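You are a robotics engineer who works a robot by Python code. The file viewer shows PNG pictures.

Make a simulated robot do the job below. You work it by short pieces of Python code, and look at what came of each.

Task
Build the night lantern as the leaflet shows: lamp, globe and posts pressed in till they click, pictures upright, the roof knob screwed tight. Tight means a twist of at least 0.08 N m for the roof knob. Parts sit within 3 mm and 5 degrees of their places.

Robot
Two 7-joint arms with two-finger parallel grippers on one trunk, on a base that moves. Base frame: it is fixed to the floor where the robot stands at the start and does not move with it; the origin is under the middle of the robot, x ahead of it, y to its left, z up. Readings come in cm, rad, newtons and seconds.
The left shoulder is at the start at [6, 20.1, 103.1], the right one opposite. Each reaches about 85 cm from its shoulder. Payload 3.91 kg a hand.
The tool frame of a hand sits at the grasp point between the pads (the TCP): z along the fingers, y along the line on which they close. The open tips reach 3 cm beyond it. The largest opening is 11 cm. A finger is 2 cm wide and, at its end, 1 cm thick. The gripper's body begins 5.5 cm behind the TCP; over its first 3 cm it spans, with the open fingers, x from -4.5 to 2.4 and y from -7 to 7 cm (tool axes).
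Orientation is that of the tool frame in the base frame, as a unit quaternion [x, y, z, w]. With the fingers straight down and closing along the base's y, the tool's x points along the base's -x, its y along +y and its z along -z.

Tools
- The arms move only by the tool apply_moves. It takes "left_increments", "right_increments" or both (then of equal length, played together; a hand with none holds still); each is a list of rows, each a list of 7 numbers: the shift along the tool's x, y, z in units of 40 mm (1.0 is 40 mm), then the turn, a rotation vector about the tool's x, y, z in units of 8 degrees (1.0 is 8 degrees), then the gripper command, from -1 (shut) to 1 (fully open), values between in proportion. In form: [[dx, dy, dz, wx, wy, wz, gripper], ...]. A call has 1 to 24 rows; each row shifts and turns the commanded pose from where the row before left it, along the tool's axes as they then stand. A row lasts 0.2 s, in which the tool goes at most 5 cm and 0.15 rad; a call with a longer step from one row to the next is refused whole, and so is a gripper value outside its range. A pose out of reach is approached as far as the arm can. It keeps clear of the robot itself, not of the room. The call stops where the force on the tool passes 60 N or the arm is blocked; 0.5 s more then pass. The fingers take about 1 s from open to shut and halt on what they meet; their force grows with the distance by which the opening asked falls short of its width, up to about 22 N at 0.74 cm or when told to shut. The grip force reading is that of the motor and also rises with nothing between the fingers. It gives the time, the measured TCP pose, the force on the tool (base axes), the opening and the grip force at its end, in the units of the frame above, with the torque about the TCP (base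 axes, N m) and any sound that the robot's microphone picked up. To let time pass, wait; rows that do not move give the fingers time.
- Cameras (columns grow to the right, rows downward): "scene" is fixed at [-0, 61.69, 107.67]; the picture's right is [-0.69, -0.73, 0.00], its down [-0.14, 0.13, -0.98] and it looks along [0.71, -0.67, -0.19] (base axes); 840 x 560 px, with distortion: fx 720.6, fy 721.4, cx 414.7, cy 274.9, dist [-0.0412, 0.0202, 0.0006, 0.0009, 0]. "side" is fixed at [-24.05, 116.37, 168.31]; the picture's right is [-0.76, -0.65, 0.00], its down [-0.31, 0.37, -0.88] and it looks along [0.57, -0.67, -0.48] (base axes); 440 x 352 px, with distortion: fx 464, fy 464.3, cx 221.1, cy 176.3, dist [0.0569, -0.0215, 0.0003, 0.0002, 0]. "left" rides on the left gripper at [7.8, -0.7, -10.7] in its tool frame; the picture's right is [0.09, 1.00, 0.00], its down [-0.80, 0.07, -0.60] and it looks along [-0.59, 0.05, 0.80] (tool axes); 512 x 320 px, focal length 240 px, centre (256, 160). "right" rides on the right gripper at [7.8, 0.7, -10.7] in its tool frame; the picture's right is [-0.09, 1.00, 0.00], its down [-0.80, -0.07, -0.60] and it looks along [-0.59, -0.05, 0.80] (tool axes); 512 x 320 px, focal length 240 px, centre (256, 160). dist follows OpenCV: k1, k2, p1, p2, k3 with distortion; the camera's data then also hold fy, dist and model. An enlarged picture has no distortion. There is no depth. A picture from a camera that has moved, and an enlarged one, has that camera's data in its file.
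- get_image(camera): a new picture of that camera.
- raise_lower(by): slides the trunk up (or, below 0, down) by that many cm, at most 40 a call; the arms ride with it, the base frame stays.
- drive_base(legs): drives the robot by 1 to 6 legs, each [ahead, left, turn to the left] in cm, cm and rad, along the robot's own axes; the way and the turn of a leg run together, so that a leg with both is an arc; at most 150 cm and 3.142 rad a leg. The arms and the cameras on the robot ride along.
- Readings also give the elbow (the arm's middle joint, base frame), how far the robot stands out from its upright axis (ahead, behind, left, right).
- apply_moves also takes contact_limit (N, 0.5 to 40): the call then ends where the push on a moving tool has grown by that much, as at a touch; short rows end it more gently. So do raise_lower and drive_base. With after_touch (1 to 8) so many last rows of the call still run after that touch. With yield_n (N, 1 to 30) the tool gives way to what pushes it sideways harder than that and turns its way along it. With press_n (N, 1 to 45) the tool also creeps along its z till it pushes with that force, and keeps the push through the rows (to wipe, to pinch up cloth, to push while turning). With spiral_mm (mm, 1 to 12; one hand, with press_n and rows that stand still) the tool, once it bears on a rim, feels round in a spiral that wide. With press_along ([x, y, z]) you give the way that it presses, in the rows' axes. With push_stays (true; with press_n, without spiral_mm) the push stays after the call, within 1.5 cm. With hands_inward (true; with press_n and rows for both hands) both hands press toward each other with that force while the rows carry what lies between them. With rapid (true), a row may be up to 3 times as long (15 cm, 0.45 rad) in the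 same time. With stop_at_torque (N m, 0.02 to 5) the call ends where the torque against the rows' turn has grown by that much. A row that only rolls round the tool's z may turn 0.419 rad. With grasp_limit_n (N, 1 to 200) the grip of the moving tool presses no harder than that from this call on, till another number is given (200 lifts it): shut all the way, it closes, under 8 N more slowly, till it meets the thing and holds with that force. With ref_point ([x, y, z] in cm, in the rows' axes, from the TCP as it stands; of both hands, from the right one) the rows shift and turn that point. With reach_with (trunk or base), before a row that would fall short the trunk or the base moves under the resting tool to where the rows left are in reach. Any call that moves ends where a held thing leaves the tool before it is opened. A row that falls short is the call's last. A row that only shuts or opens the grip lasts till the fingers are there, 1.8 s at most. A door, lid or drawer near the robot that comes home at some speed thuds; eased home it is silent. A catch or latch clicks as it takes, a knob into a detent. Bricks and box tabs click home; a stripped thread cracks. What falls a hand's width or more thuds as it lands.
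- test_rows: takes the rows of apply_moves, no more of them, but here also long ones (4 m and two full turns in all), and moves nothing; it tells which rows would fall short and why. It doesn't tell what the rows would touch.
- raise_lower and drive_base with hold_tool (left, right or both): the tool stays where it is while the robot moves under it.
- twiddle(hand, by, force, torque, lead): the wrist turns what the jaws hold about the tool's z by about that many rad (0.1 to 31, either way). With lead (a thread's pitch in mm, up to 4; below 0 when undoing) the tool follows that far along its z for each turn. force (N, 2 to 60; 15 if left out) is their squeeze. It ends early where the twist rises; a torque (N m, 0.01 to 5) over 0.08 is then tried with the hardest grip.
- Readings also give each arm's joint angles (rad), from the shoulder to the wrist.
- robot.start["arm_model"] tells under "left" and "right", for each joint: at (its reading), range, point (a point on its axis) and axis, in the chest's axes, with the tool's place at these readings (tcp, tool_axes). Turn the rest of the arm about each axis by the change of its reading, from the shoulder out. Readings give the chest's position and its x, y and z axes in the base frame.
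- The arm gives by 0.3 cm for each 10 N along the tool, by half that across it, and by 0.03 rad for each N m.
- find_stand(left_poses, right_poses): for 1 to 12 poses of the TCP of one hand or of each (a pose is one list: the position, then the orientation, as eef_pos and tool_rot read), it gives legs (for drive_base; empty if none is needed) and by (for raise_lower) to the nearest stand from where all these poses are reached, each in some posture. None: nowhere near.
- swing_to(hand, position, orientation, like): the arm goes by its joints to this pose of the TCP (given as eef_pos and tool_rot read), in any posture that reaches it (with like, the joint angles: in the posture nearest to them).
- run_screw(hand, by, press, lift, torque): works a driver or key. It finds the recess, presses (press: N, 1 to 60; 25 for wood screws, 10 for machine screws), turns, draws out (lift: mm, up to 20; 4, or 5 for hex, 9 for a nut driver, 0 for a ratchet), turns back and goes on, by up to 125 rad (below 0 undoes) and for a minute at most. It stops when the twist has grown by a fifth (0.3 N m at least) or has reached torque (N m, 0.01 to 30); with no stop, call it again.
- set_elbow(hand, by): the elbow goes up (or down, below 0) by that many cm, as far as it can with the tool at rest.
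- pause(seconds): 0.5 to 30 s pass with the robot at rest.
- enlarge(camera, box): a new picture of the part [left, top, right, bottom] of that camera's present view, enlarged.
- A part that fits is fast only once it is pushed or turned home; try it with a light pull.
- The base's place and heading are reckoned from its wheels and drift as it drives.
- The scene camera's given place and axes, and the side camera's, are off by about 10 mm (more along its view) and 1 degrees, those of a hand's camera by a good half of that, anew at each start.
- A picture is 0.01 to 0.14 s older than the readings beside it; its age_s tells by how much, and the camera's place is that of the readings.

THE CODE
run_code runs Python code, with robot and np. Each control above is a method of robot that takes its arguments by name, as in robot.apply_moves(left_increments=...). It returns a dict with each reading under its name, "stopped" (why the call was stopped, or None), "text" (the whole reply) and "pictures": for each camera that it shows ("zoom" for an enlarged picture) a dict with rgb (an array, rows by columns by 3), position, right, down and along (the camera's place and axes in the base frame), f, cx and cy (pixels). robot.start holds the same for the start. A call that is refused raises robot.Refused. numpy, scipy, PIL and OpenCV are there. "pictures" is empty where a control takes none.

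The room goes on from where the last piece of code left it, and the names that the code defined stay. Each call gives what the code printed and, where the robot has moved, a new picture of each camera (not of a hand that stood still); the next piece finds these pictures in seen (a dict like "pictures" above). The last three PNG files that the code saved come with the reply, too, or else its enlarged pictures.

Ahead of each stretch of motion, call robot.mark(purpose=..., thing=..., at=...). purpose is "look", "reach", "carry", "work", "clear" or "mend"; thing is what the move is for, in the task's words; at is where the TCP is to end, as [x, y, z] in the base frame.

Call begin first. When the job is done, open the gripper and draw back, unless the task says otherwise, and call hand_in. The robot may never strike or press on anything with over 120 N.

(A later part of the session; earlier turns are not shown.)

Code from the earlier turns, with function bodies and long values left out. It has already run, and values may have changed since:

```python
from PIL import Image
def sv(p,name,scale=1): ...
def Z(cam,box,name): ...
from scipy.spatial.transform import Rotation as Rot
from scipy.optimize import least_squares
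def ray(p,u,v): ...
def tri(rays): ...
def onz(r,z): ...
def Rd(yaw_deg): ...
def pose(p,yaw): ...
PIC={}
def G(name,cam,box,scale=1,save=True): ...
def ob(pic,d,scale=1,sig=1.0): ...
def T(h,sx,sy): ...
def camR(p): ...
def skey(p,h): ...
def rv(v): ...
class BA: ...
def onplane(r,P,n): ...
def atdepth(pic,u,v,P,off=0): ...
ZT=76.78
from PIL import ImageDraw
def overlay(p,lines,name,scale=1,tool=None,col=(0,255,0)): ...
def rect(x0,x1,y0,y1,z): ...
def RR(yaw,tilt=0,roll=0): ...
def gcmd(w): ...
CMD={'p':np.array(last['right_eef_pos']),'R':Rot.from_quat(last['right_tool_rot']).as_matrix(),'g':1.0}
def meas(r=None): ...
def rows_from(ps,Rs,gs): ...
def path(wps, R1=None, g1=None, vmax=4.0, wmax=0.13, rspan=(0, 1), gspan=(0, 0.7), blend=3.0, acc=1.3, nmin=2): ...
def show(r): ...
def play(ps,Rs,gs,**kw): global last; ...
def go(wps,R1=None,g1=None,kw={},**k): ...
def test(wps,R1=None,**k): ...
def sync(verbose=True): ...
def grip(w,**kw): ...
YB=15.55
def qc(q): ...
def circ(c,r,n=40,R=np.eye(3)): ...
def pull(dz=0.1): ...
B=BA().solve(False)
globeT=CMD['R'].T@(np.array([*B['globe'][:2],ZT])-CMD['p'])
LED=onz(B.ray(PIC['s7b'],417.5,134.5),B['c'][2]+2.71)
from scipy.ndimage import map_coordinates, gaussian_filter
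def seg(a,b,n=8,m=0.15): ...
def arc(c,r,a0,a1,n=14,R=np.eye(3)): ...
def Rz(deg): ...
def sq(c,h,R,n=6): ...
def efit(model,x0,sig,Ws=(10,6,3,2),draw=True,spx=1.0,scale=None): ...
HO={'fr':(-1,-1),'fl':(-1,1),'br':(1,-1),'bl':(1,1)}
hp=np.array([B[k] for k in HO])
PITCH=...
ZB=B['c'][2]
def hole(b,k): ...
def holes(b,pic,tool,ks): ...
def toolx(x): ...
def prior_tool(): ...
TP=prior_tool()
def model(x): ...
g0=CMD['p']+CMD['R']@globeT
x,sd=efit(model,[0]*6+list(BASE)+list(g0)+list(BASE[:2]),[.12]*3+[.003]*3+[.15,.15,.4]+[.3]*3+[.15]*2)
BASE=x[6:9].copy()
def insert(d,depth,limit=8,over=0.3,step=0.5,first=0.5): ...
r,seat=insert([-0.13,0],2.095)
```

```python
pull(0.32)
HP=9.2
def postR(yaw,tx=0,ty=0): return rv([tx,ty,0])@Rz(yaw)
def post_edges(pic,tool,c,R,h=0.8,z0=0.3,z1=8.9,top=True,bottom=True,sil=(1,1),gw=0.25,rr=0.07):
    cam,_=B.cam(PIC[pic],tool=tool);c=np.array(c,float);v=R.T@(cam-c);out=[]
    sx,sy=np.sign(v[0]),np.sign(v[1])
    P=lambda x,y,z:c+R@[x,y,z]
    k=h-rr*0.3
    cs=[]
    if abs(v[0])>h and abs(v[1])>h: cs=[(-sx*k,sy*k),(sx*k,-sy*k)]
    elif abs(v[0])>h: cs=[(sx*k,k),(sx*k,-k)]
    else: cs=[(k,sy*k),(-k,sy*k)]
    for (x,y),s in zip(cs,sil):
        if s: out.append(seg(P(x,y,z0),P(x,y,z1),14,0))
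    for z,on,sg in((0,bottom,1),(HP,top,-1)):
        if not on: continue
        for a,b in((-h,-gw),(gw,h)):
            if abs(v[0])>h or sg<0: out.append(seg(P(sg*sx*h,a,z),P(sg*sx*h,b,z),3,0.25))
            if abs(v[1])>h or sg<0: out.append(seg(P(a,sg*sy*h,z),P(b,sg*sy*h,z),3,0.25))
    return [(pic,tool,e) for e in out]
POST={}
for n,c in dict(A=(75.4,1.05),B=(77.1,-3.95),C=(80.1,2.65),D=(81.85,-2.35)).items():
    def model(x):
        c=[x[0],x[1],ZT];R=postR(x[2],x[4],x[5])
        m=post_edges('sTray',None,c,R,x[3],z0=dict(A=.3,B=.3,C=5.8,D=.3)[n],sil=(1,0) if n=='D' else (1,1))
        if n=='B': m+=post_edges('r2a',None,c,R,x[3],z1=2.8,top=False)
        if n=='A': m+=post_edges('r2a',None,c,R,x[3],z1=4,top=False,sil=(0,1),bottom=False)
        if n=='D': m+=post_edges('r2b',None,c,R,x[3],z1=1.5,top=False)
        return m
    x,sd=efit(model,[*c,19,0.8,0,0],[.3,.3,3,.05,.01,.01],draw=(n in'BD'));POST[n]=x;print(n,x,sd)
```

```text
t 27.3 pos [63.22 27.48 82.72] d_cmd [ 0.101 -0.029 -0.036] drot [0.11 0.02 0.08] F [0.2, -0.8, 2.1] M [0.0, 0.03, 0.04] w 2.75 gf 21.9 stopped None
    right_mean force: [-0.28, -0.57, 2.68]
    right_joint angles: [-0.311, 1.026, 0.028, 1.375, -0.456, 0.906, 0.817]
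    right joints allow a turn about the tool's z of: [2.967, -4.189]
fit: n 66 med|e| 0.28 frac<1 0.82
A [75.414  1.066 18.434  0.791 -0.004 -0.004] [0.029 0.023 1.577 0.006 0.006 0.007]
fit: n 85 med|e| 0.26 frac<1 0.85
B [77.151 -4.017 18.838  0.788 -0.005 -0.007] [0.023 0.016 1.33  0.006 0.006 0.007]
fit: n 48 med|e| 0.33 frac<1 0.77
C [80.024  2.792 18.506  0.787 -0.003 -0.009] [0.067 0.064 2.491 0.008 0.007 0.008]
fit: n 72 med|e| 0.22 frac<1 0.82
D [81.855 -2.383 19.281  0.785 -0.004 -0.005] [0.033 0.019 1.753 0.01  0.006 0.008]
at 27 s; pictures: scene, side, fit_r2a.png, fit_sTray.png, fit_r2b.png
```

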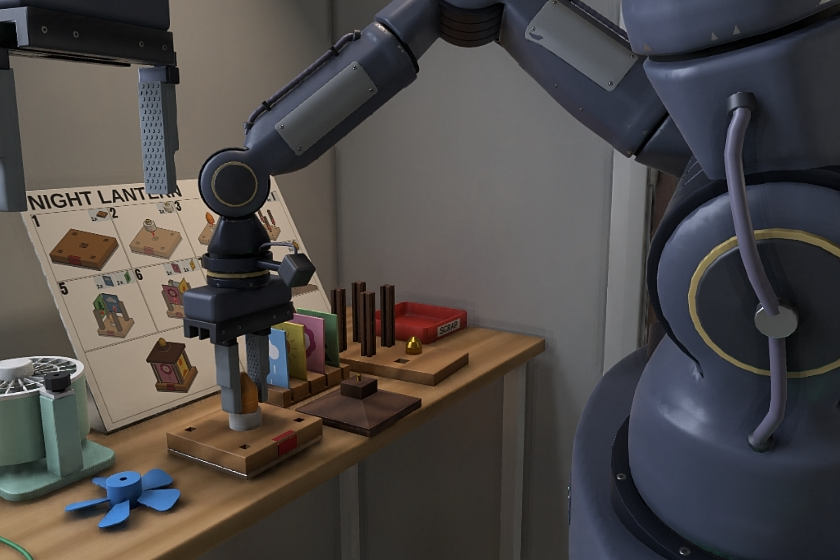

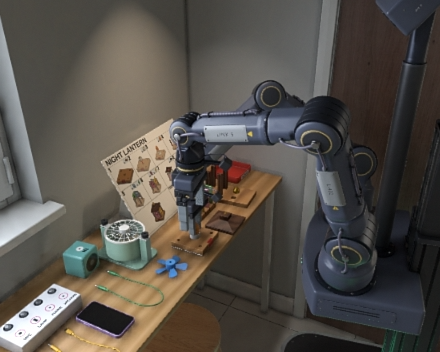

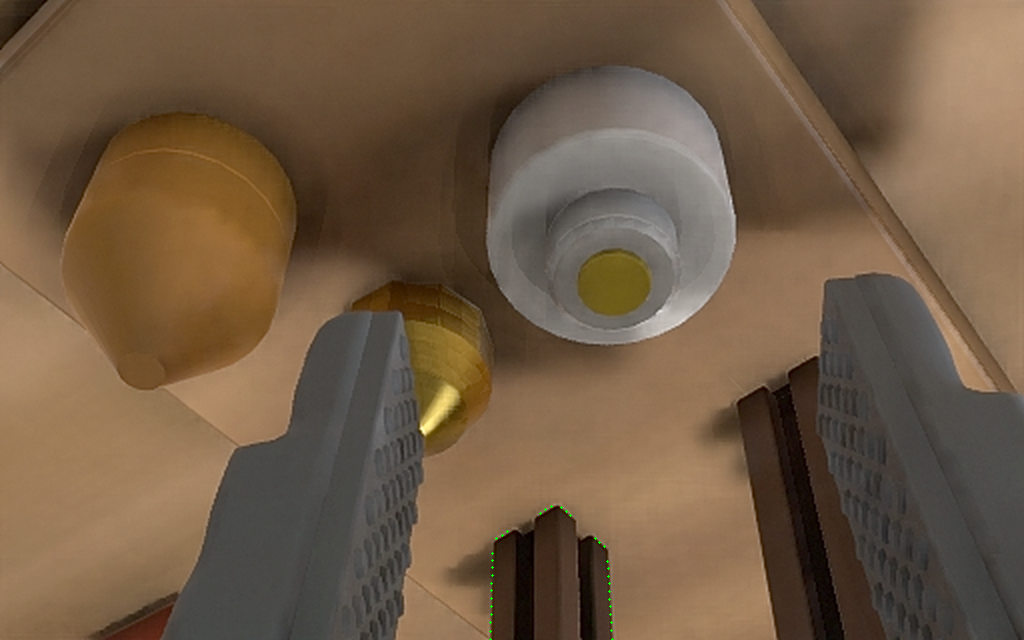

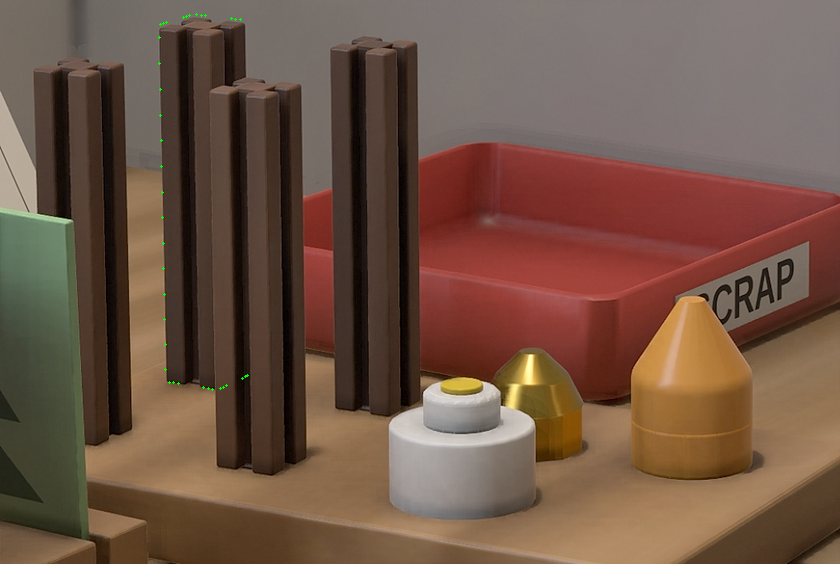

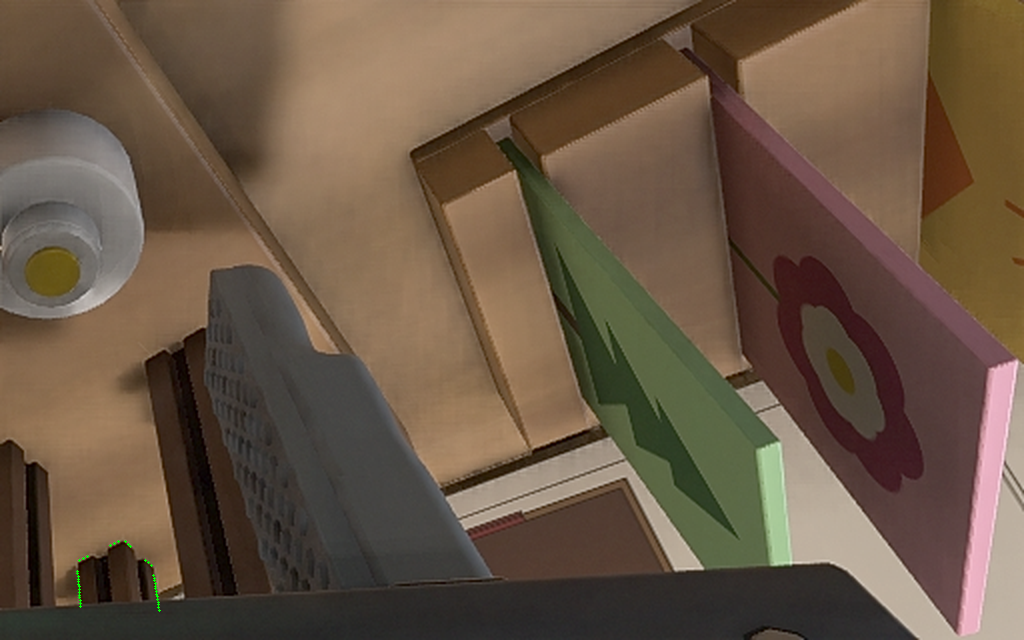

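```python
pull(0.17);
```

```text
t 28.0 pos [63.22 27.48 82.73] d_cmd [ 0.101 -0.029 -0.196] drot [0.11 0.02 0.08] F [0.7, 1.0, -4.1] M [0.02, 0.02, 0.04] w 2.75 gf 21.8 stopped None
    right_mean force: [0.35, 0.03, -3.13]
    right_joint angles: [-0.311, 1.025, 0.028, 1.377, -0.456, 0.906, 0.817]
    right joints allow a turn about the tool's z of: [2.967, -4.189]
at 28 s; pictures: scene, side
```

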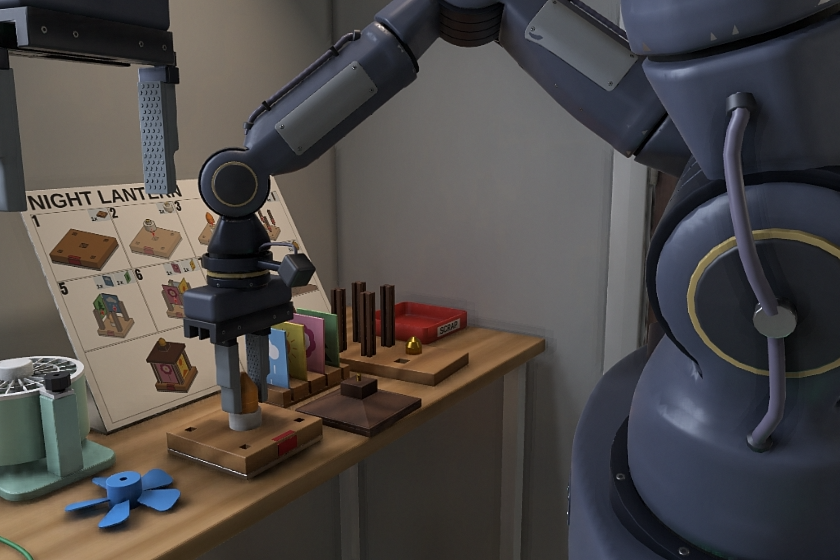

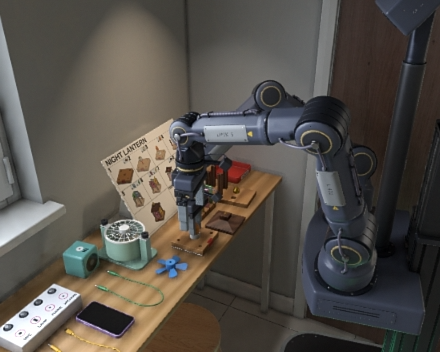

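```python
CMD['p'][2]-=0.05
robot.mark(purpose='clear',thing='globe',at=(CMD['p']+[0,0,8]).tolist())
grip(4.2)
YT=18.8
def reach_post(n,zc=92.5):
    t=np.array([POST[n][0]-0.03,POST[n][1]+0.03,84.8])
    robot.mark(purpose='reach',thing='post',at=t.tolist())
    p0=CMD['p'].copy()
    go([[p0[0],p0[1],max(zc-1,p0[2]+6.5)],[t[0],t[1],zc],t],RR(YT),gcmd(3.2),rspan=(0.2,0.75),gspan=(0.25,0.6),blend=2.5)
reach_post('A')
G('r10a','right',[170,40,370,190],2);G('s10','scene',[305,265,465,372]);G('s10b','scene',[165,355,325,462])
```

```text
t 28.8 pos [63.09 27.57 82.87] d_cmd [-0.029  0.061 -0.006] drot [0.11 0.02 0.08] F [0.8, -0.4, 0.0] M [0.0, 0.05, 0.03] w 4.17 gf 0.1 stopped None
    right_mean force: [-0.04, 0.24, -1.73]
    right_joint angles: [-0.312, 1.025, 0.028, 1.375, -0.454, 0.909, 0.817]
    right joints allow a turn about the tool's z of: [2.967, -4.189]
t 32.2 pos [75.39  1.17 84.76] d_cmd [ 0.006  0.074 -0.04 ] drot [-0.23 -0.04 -0.04] F [0.1, 0.4, 1.2] M [-0.01, -0.01, -0.05] w 3.26 gf 0.0 stopped None
    right_joint angles: [0.213, 0.744, -0.007, 1.468, -0.44, 0.899, 0.176]
    right joints allow a turn about the tool's z of: [3.84, -3.491]
at 32 s; pictures: scene, right, side, r10a.png, s10.png, s10b.png
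```

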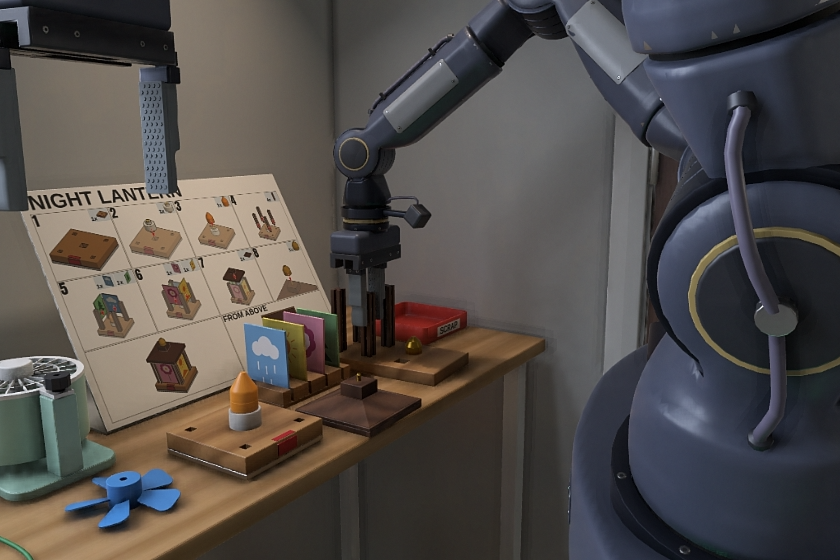

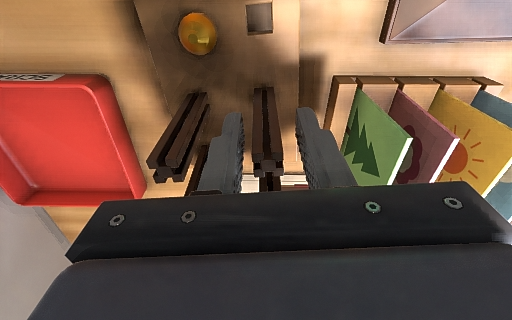

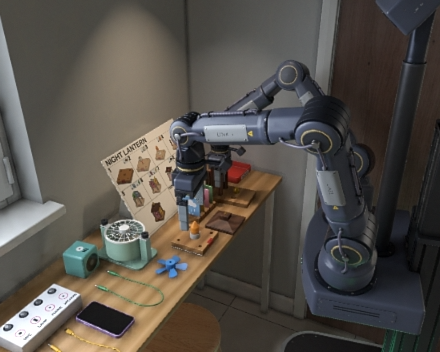

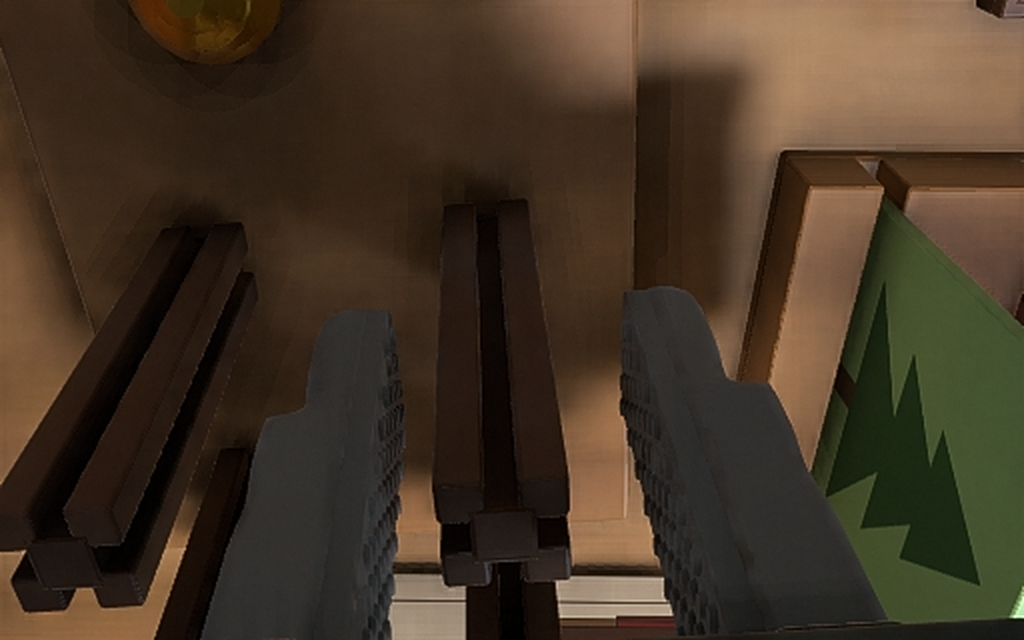

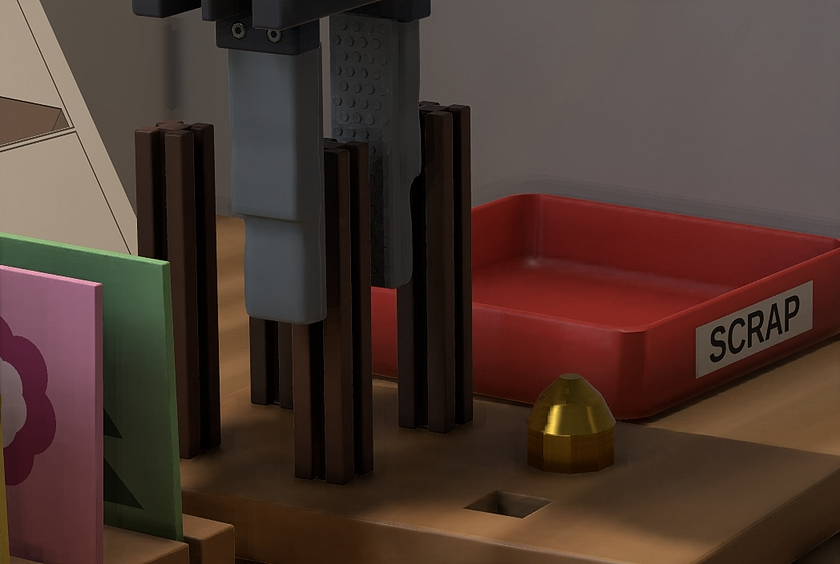

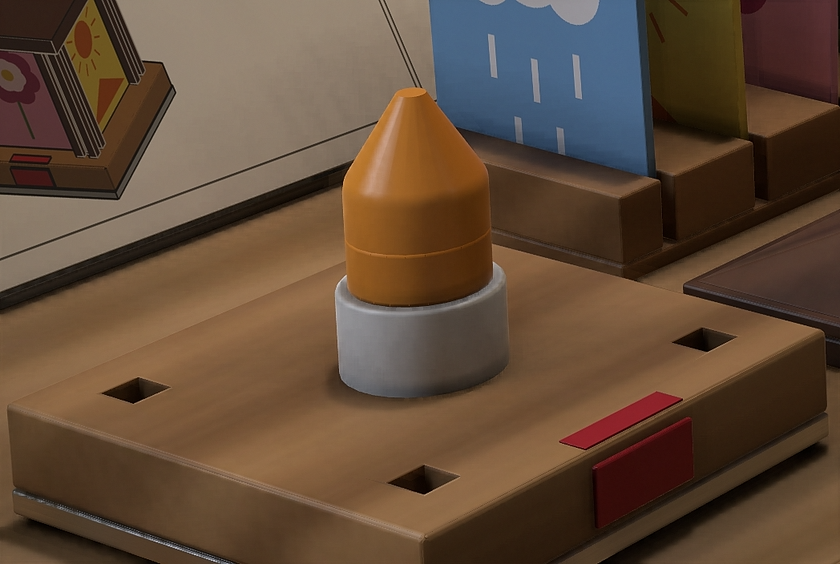

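```python
print('globe top',atdepth('s10b',410,92,np.array([*BASE[:2],0])),ZB+1.8+3.98)
def top_edges(pic,tool,c,R,h=0.79,gw=0.25):
    P=lambda x,y,z:np.array(c,float)+R@[x,y,z];out=[]
    for a,b in((-h,-gw),(gw,h)):
        out+=[seg(P(h,a,HP),P(h,b,HP),4,0.2),seg(P(a,h,HP),P(b,h,HP),3,0.25),seg(P(a,-h,HP),P(b,-h,HP),3,0.25)]
    return [(pic,tool,e) for e in out]
def fit_pick_post(n,pic,others=(),draw=True):
    global TP
    TP=prior_tool()
    def model(x):
        tl=toolx(x);m=[]
        for k in (n,)+tuple(others):
            q=POST[k];c=[q[0],q[1],ZT];R=postR(q[2]+(x[6] if k==n else 0),*(x[7:9] if k==n else (0,0)))
            m+=post_edges(pic,tl,c,R,0.79,top=False)+top_edges(pic,tl,c,R)
        return m
    x,sd=efit(model,[0]*9,[.15,.15,.08]+[.002]*3+[2,.006,.006],Ws=(12,6,3,2),draw=draw)
    tl=toolx(x);q=POST[n];R=postR(q[2]+x[6],*x[7:9]);g=np.array([q[0],q[1],ZT])+R@[0,0,7]
    print(x,sd,'tool',tl[0],'cmd',CMD['p'],'post-tool (tool axes)',tl[1].T@(g-tl[0]))
    return tl,g
tl,g=fit_pick_post('A','r10a',('B',))
```

```text
globe top (-0.007, 83.398) 83.37356349929604
fit: n 110 med|e| 0.25 frac<1 0.99
[-0.143  0.129  0.032  0.     0.001  0.     0.648 -0.001 -0.001] [0.028 0.012 0.032 0.002 0.002 0.002 0.766 0.002 0.003] tool [75.243  1.262 84.812] cmd [75.384  1.096 84.8  ] post-tool (tool axes) [-0.091 -0.23   1.033]
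at 32 s; pictures: fit_r10a.png
```

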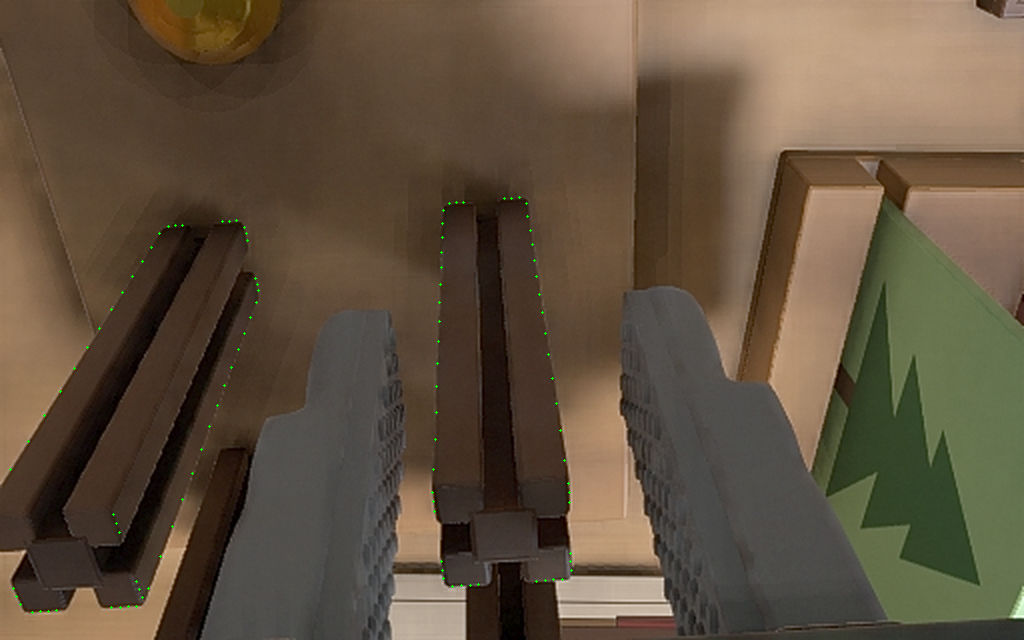

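```python
def grab_post(tl,g,n):
    global postT
    CMD['p']=tl[0].copy()
    t=np.array([g[0],g[1],CMD['p'][2]])
    r=play([t,t],[CMD['R']]*2,[gcmd(2.6),-1.0])
    postT=np.array([0,0,t[2]-ZT])
    return r
def carry_post(k,hov_h=1.8):
    R2=RR(BASE[2]);seat=hole(BASE,k)-R2@postT;hov=seat+[0,0,hov_h]
    robot.mark(purpose='carry',thing='post',at=seat.tolist())
    p0=CMD['p'].copy();zc=p0[2]+12.0
    go([[p0[0],p0[1],zc],[hov[0],hov[1],zc],hov],R2,rspan=(0.25,0.75),blend=2.5)
r=grab_post(tl,g,'A')
if 1.3<r['right_gripper_width']<1.7:
    carry_post('br')
    G('r11a','right',[170,0,390,190],2);G('s11','scene',[165,345,325,452])
```

```text
t 33.0 pos [75.39  1.09 84.91] d_cmd [-0.013  0.019  0.098] drot [-0.13  0.09 -0.04] F [-0.3, 0.3, -0.2] M [0.01, 0.03, -0.02] w 1.55 gf 22.1 stopped None
    right_joint angles: [0.216, 0.745, -0.005, 1.461, -0.438, 0.904, 0.169]
    right joints allow a turn about the tool's z of: [3.84, -3.491]
t 36.2 pos [68.37 24.66 87.23] d_cmd [ 0.231 -0.136 -0.195] drot [ 0.1   0.13 -0.06] F [-0.5, -0.7, -0.4] M [-0.03, 0.01, 0.05] w 1.55 gf 22.4 stopped None
    right_joint angles: [-0.215, 0.962, 0.066, 1.269, -0.454, 1.051, 0.689]
    right joints allow a turn about the tool's z of: [3.142, -4.014]
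at 36 s; pictures: scene, right, side, r11a.png, s11.png
```

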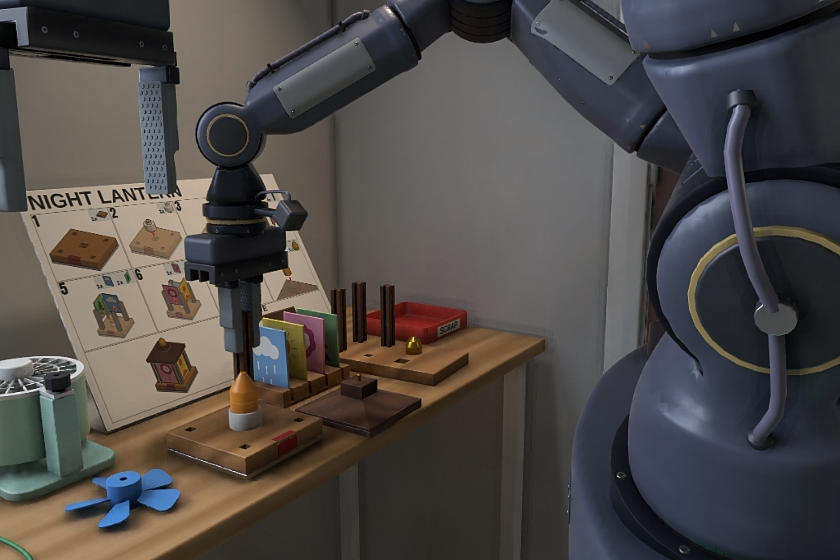

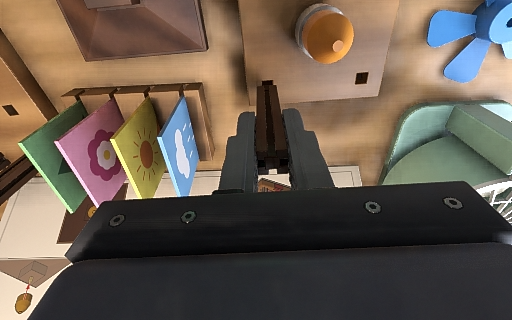

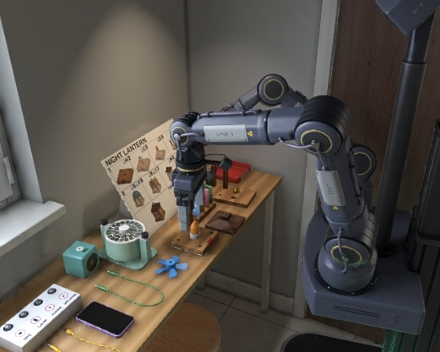

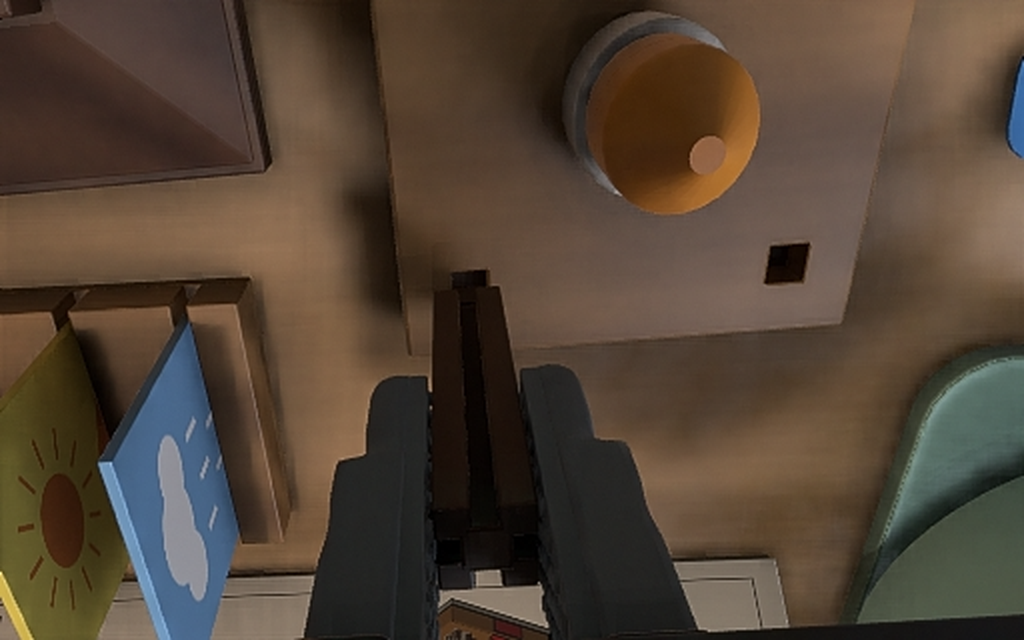

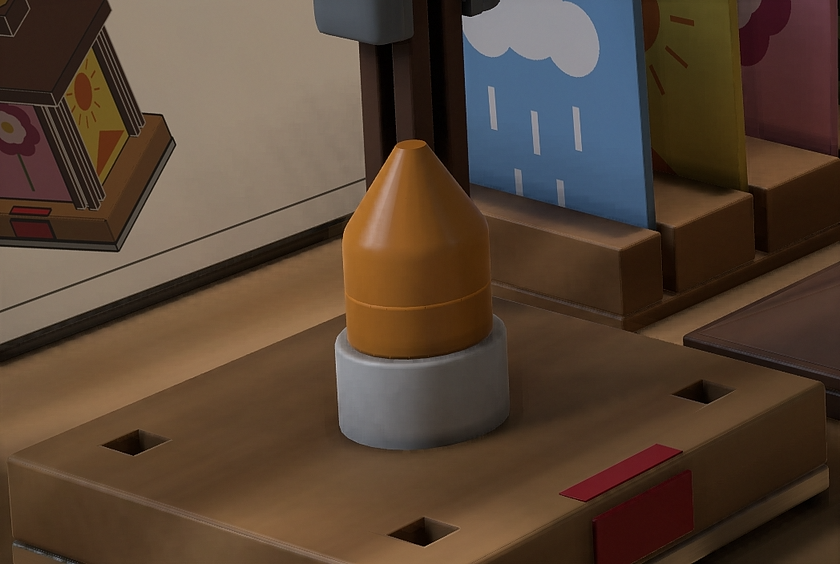

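```python
G('r11b','right',[228,58,313,111],save=False);G('s11b','scene',[175,290,315,384],save=False)
def pad_edges(pic,tl,w,sy=-1):
    p,R=tl;y=sy*(w/2+0.098);P=lambda x,z:p+R@[x,y,z]
    return [(pic,None,seg(P(0.2,3),P(.95,3),4))]
def fit_place_post(k,hp,hz,sp,hk,sk,sil_z=(1.5,4.5),sbottom=False,ssil=(1,1),draw=True,extra=None):
    global TP
    TP=prior_tool()
    def parts(x):
        tl=toolx(x);b=x[6:9]
        Rp=tl[1]@np.diag([-1,1,-1.])@rv(x[12:15]);top=tl[0]+tl[1]@(postT+x[9:12]-[0,0,HP]);c=top-Rp@[0,0,HP]
        return tl,b,c,Rp
    def model(x):
        tl,b,c,Rp=parts(x);m=holes(b,hp,tl,hk)+holes(b,sp[0],None,sk)
        h=hole(b,k);Rb=Rz(b[2])
        for pic in (hp,hz):
            m+=[(pic,tl,seg(h+Rb@[-.51,-.51,0],h+Rb@[-.51,.51,0],6)),(pic,tl,seg(h+Rb@[-.5,-.51,0],h+Rb@[-.15,-.51,0],3)),(pic,tl,seg(h+Rb@[-.5,.51,0],h+Rb@[-.15,.51,0],3))]
            m+=post_edges(pic,tl,c,Rp,0.79,z1=3.5,top=False)
        m+=[(hp,tl,seg(c+Rp@[.79,a,HP],c+Rp@[.79,bb,HP],4,.2)) for a,bb in((-.79,-.25),(.25,.79))]
        gt=np.array([b[0],b[1],83.39]);m+=[(hp,tl,arc(gt+[x[15],x[16],0],0.25,0,340,10)),(sp[0],None,arc(gt+[x[15],x[16],0],0.25,-110,50,5))]
        for s in sp: m+=post_edges(s,None,c,Rp,0.79,z0=sil_z[0],z1=sil_z[1],top=False,bottom=sbottom,sil=ssil)
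        if extra: m+=extra(tl,b)
        return m
    x,sd=efit(model,[0]*6+list(BASE)+[0]*6+[0,0],[.15,.15,.08]+[.003]*3+[.05,.05,.2]+[.1,.04,.05,.006,.015,.01]+[.04,.04],Ws=(12,6,3,2),draw=draw)
    tl,b,c,Rp=parts(x);peg=c+Rp@[0,0,-1.0];d=hole(b,k)-peg
    print('x',x,'\nsd',sd);print('tool',tl[0],'cmd',CMD['p'],'base',b,'\nneed',d[:2],'depth',c[2]-ZB,'post rot err deg',np.degrees(Rot.from_matrix(Rp@Rz(b[2]).T).as_rotvec()))
    return tl,b,c,Rp,d
tl,b,c,Rp,d=fit_place_post('br','r11a','r11b',['s11','s11b'],['bl'],['fr','fl','bl'],sil_z=(2.3,4.6),extra=lambda tl,b:pad_edges('s11b',tl,1.55))
```

```text
fit: n 269 med|e| 0.49 frac<1 0.85
x [ 0.091 -0.018 -0.062 -0.001  0.     0.    63.228 27.591 15.65   0.05  -0.    -0.007  0.002 -0.001 -0.     0.016 -0.01 ] 
sd [0.029 0.024 0.023 0.002 0.003 0.002 0.013 0.013 0.101 0.034 0.022 0.036 0.003 0.003 0.009 0.026 0.027]
tool [68.345 24.71  87.265] cmd [68.139 24.796 87.425] base [63.228 27.591 15.65 ] 
need [-0.141  0.111] depth 1.6465566761645931 post rot err deg [ 0.128  0.12  -0.148]
at 36 s; pictures: fit_s11.png, fit_r11b.png, fit_s11b.png
```

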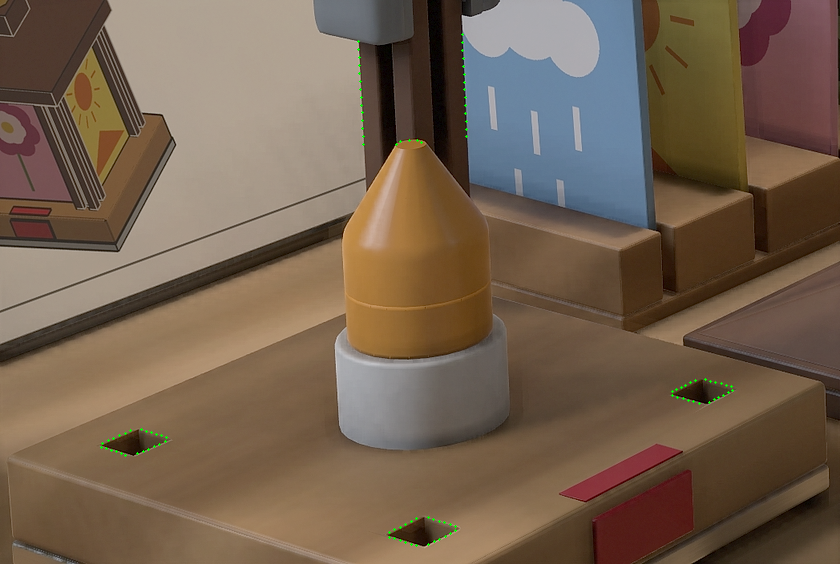

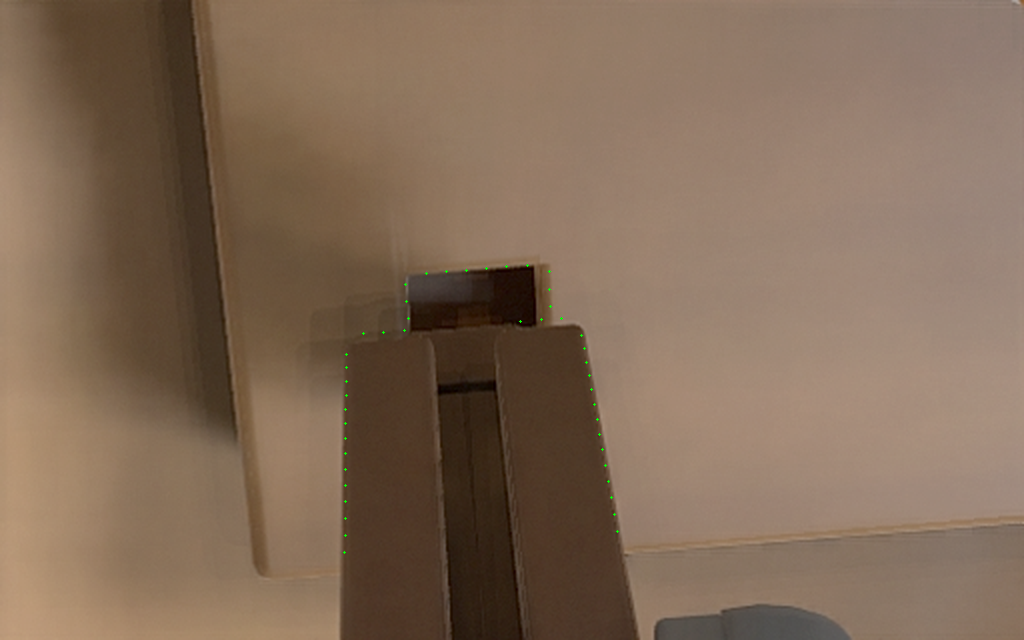

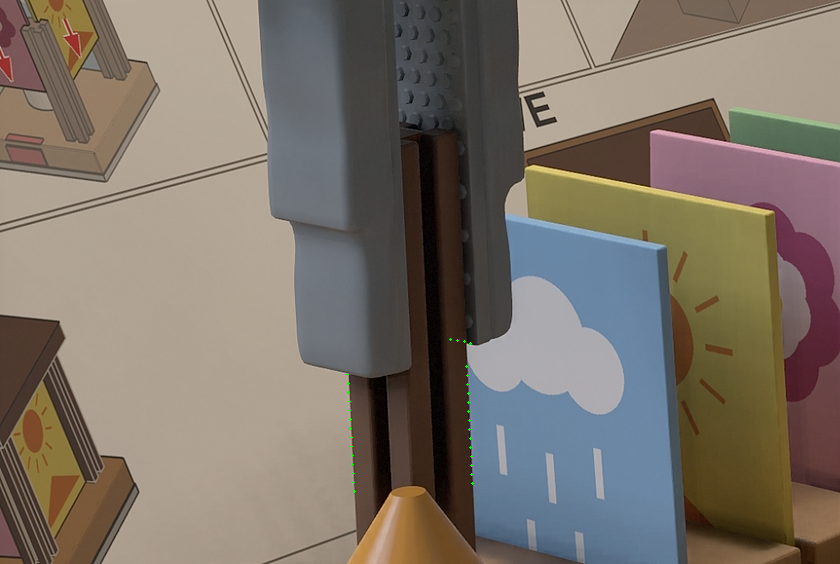

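```python
def press_post():
    global BASE,seat
    BASE=b.copy();CMD['p']=tl[0].copy()
    robot.mark(purpose='work',thing='post',at=(CMD['p']+[d[0],d[1],ZB-c[2]]).tolist())
    r,seat=insert(d,c[2]-ZB,first=0.3,step=0.35,over=0.25)
    return r
r=press_post()
G('s12','scene',[165,300,325,407])
```

```text
t 38.0 pos [68.15 24.75 85.54] d_cmd [-0.054 -0.071  0.171] drot [ 0.1   0.13 -0.06] F [0.9, -0.5, 1.9] M [-0.06, -0.01, -0.02] w 1.55 gf 21.9 stopped None
    right_joint angles: [-0.213, 0.986, 0.058, 1.278, -0.459, 1.014, 0.698]
    right joints allow a turn about the tool's z of: [3.142, -4.014]
seat [68.204 24.821 85.619] cmd now [68.204 24.821 85.369]
at 38 s; pictures: scene, right, side, s12.png
```

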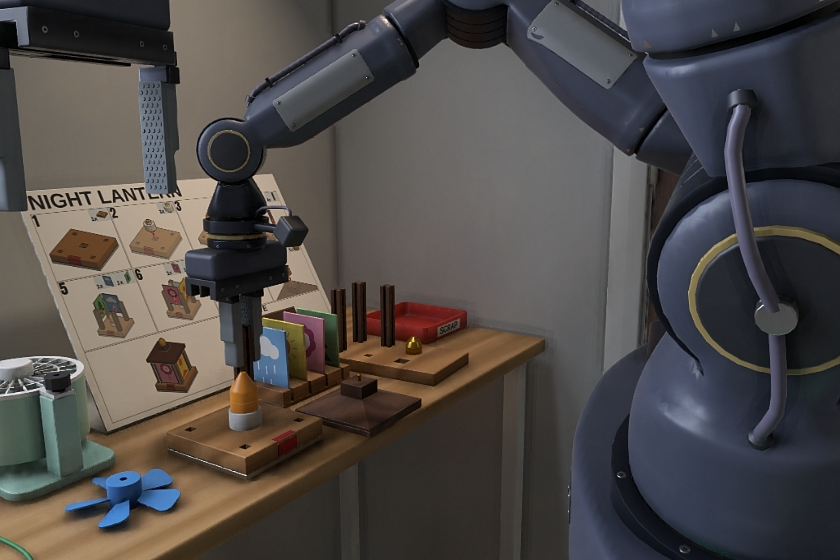

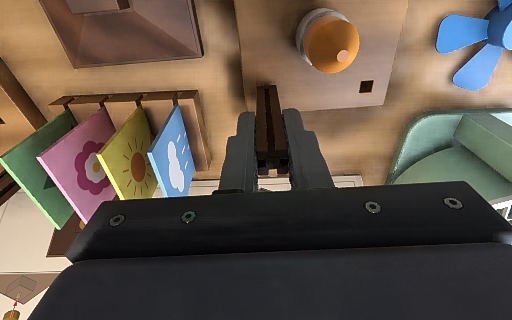

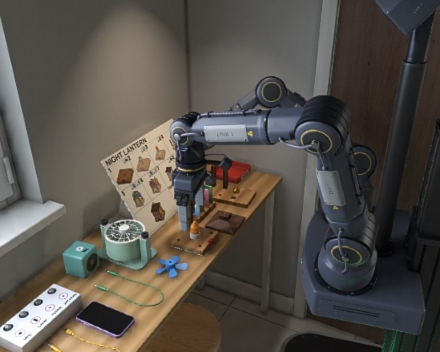

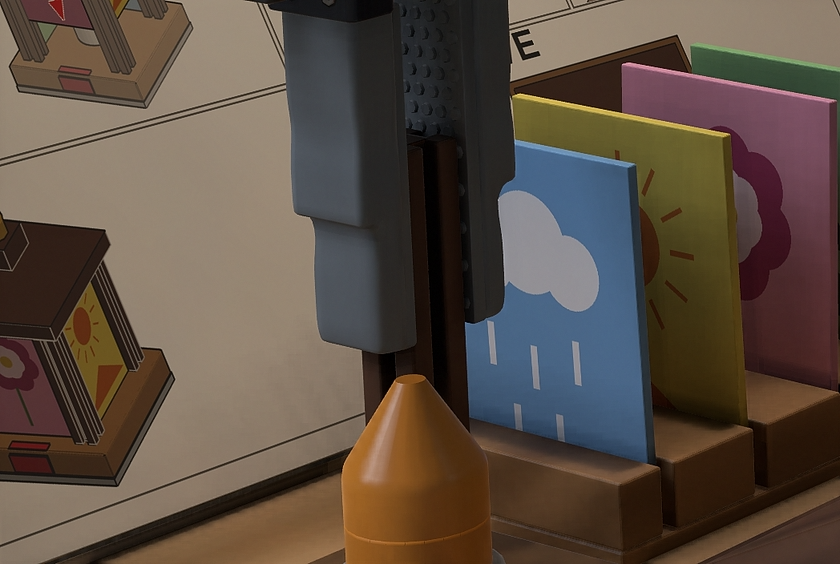

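```python
def press_more(dz=0.35,limit=12):
    p0=CMD['p'].copy();ps=[p0-[0,0,dz*f] for f in (0.35,0.7,1,1,1)]
    r=play(ps,[CMD['R']]*len(ps),[CMD['g']]*len(ps),contact_limit=limit)
    return r
r=press_more(0.3)
```

```text
t 39.2 pos [68.17 24.69 85.59] d_cmd [-0.034 -0.131  0.521] drot [0.   0.   0.05] F [0.0, -0.9, 6.4] M [-0.1, 0.01, 0.03] w 1.55 gf 21.5 stopped None
    right_mean force: [-0.14, -0.99, 6.15]
    right_joint angles: [-0.211, 0.99, 0.058, 1.278, -0.459, 1.014, 0.696]
    right joints allow a turn about the tool's z of: [3.142, -4.014]
    heard: snap
at 39 s; pictures: scene, side
```

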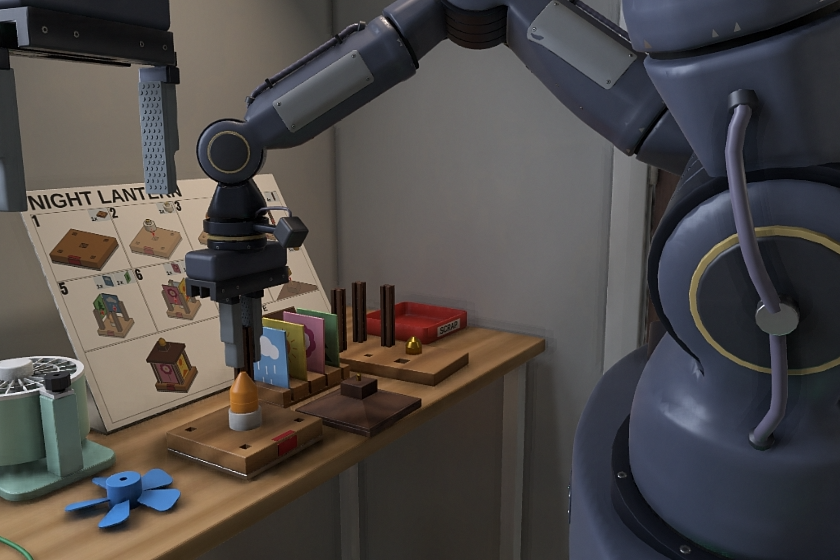

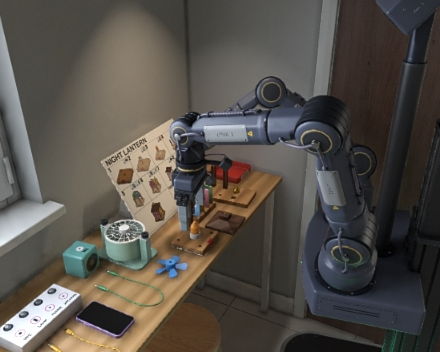

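```python
pull(seat[2]+0.02-CMD['p'][2]);
```

```text
t 39.9 pos [68.16 24.67 85.61] d_cmd [-0.044 -0.151 -0.029] drot [ 0.    0.   -0.06] F [0.0, -0.1, -5.3] M [-0.04, -0.08, -0.01] w 1.55 gf 21.6 stopped None
    right_mean force: [0.08, -0.11, -3.99]
    right_joint angles: [-0.213, 0.984, 0.056, 1.281, -0.459, 1.012, 0.698]
    right joints allow a turn about the tool's z of: [3.142, -4.014]
at 40 s; pictures: scene, side
```

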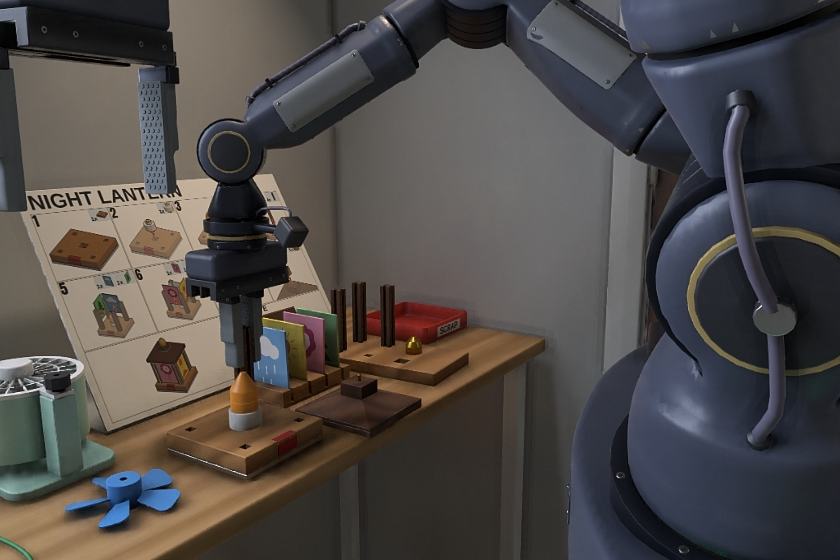

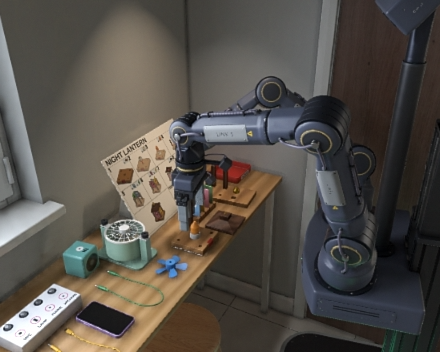

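```python
def release_post():
    robot.mark(purpose='clear',thing='post',at=(CMD['p']+[0,0,7]).tolist())
    grip(3.2)
def reach_post(n,zc=93.2):
    t=np.array([POST[n][0]+OFFP[0],POST[n][1]+OFFP[1],84.8])
    robot.mark(purpose='reach',thing='post',at=t.tolist())
    p0=CMD['p'].copy()
    go([[p0[0],p0[1],zc+0.3],[t[0],t[1],zc-0.5],t],RR(YT),gcmd(3.2),rspan=(0.2,0.75),gspan=(0.25,0.6),blend=2.5)
OFFP=np.array([0.1,-0.1])
release_post();reach_post('B')
G('r13a','right',[170,40,370,190],2,save=False);G('s13b','scene',[165,310,335,470])
tl,g=fit_pick_post('B','r13a')
```

```text
t 41.5 pos [68.18 24.69 85.63] d_cmd [-0.024 -0.131 -0.009] drot [-0.02  0.11  0.05] F [-0.2, -0.2, 0.8] M [0.01, 0.01, 0.02] w 3.16 gf 0.0 stopped None
    right_mean force: [-0.02, -0.17, -0.73]
    right_joint angles: [-0.213, 0.986, 0.058, 1.278, -0.459, 1.016, 0.696]
    right joints allow a turn about the tool's z of: [3.142, -4.014]
t 45.4 pos [77.29 -4.17 84.94] d_cmd [ 0.039 -0.053  0.14 ] drot [-0.13  0.09 -0.16] F [0.4, -0.6, 0.0] M [-0.02, 0.0, 0.01] w 3.16 gf 0.1 stopped None
    right_joint angles: [0.339, 0.733, 0.019, 1.405, -0.433, 0.935, 0.047]
    right joints allow a turn about the tool's z of: [3.84, -3.316]
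fit: n 54 med|e| 0.23 frac<1 1.0
[ 0.044  0.092  0.077  0.     0.    -0.    -0.008  0.001 -0.005] [0.034 0.028 0.056 0.002 0.002 0.002 0.851 0.003 0.004] tool [77.314 -4.052 84.947] cmd [77.251 -4.117 84.8  ] post-tool (tool axes) [0.173 0.091 1.167]
at 45 s; pictures: scene, right, side, s13b.png, fit_r13a.png
```

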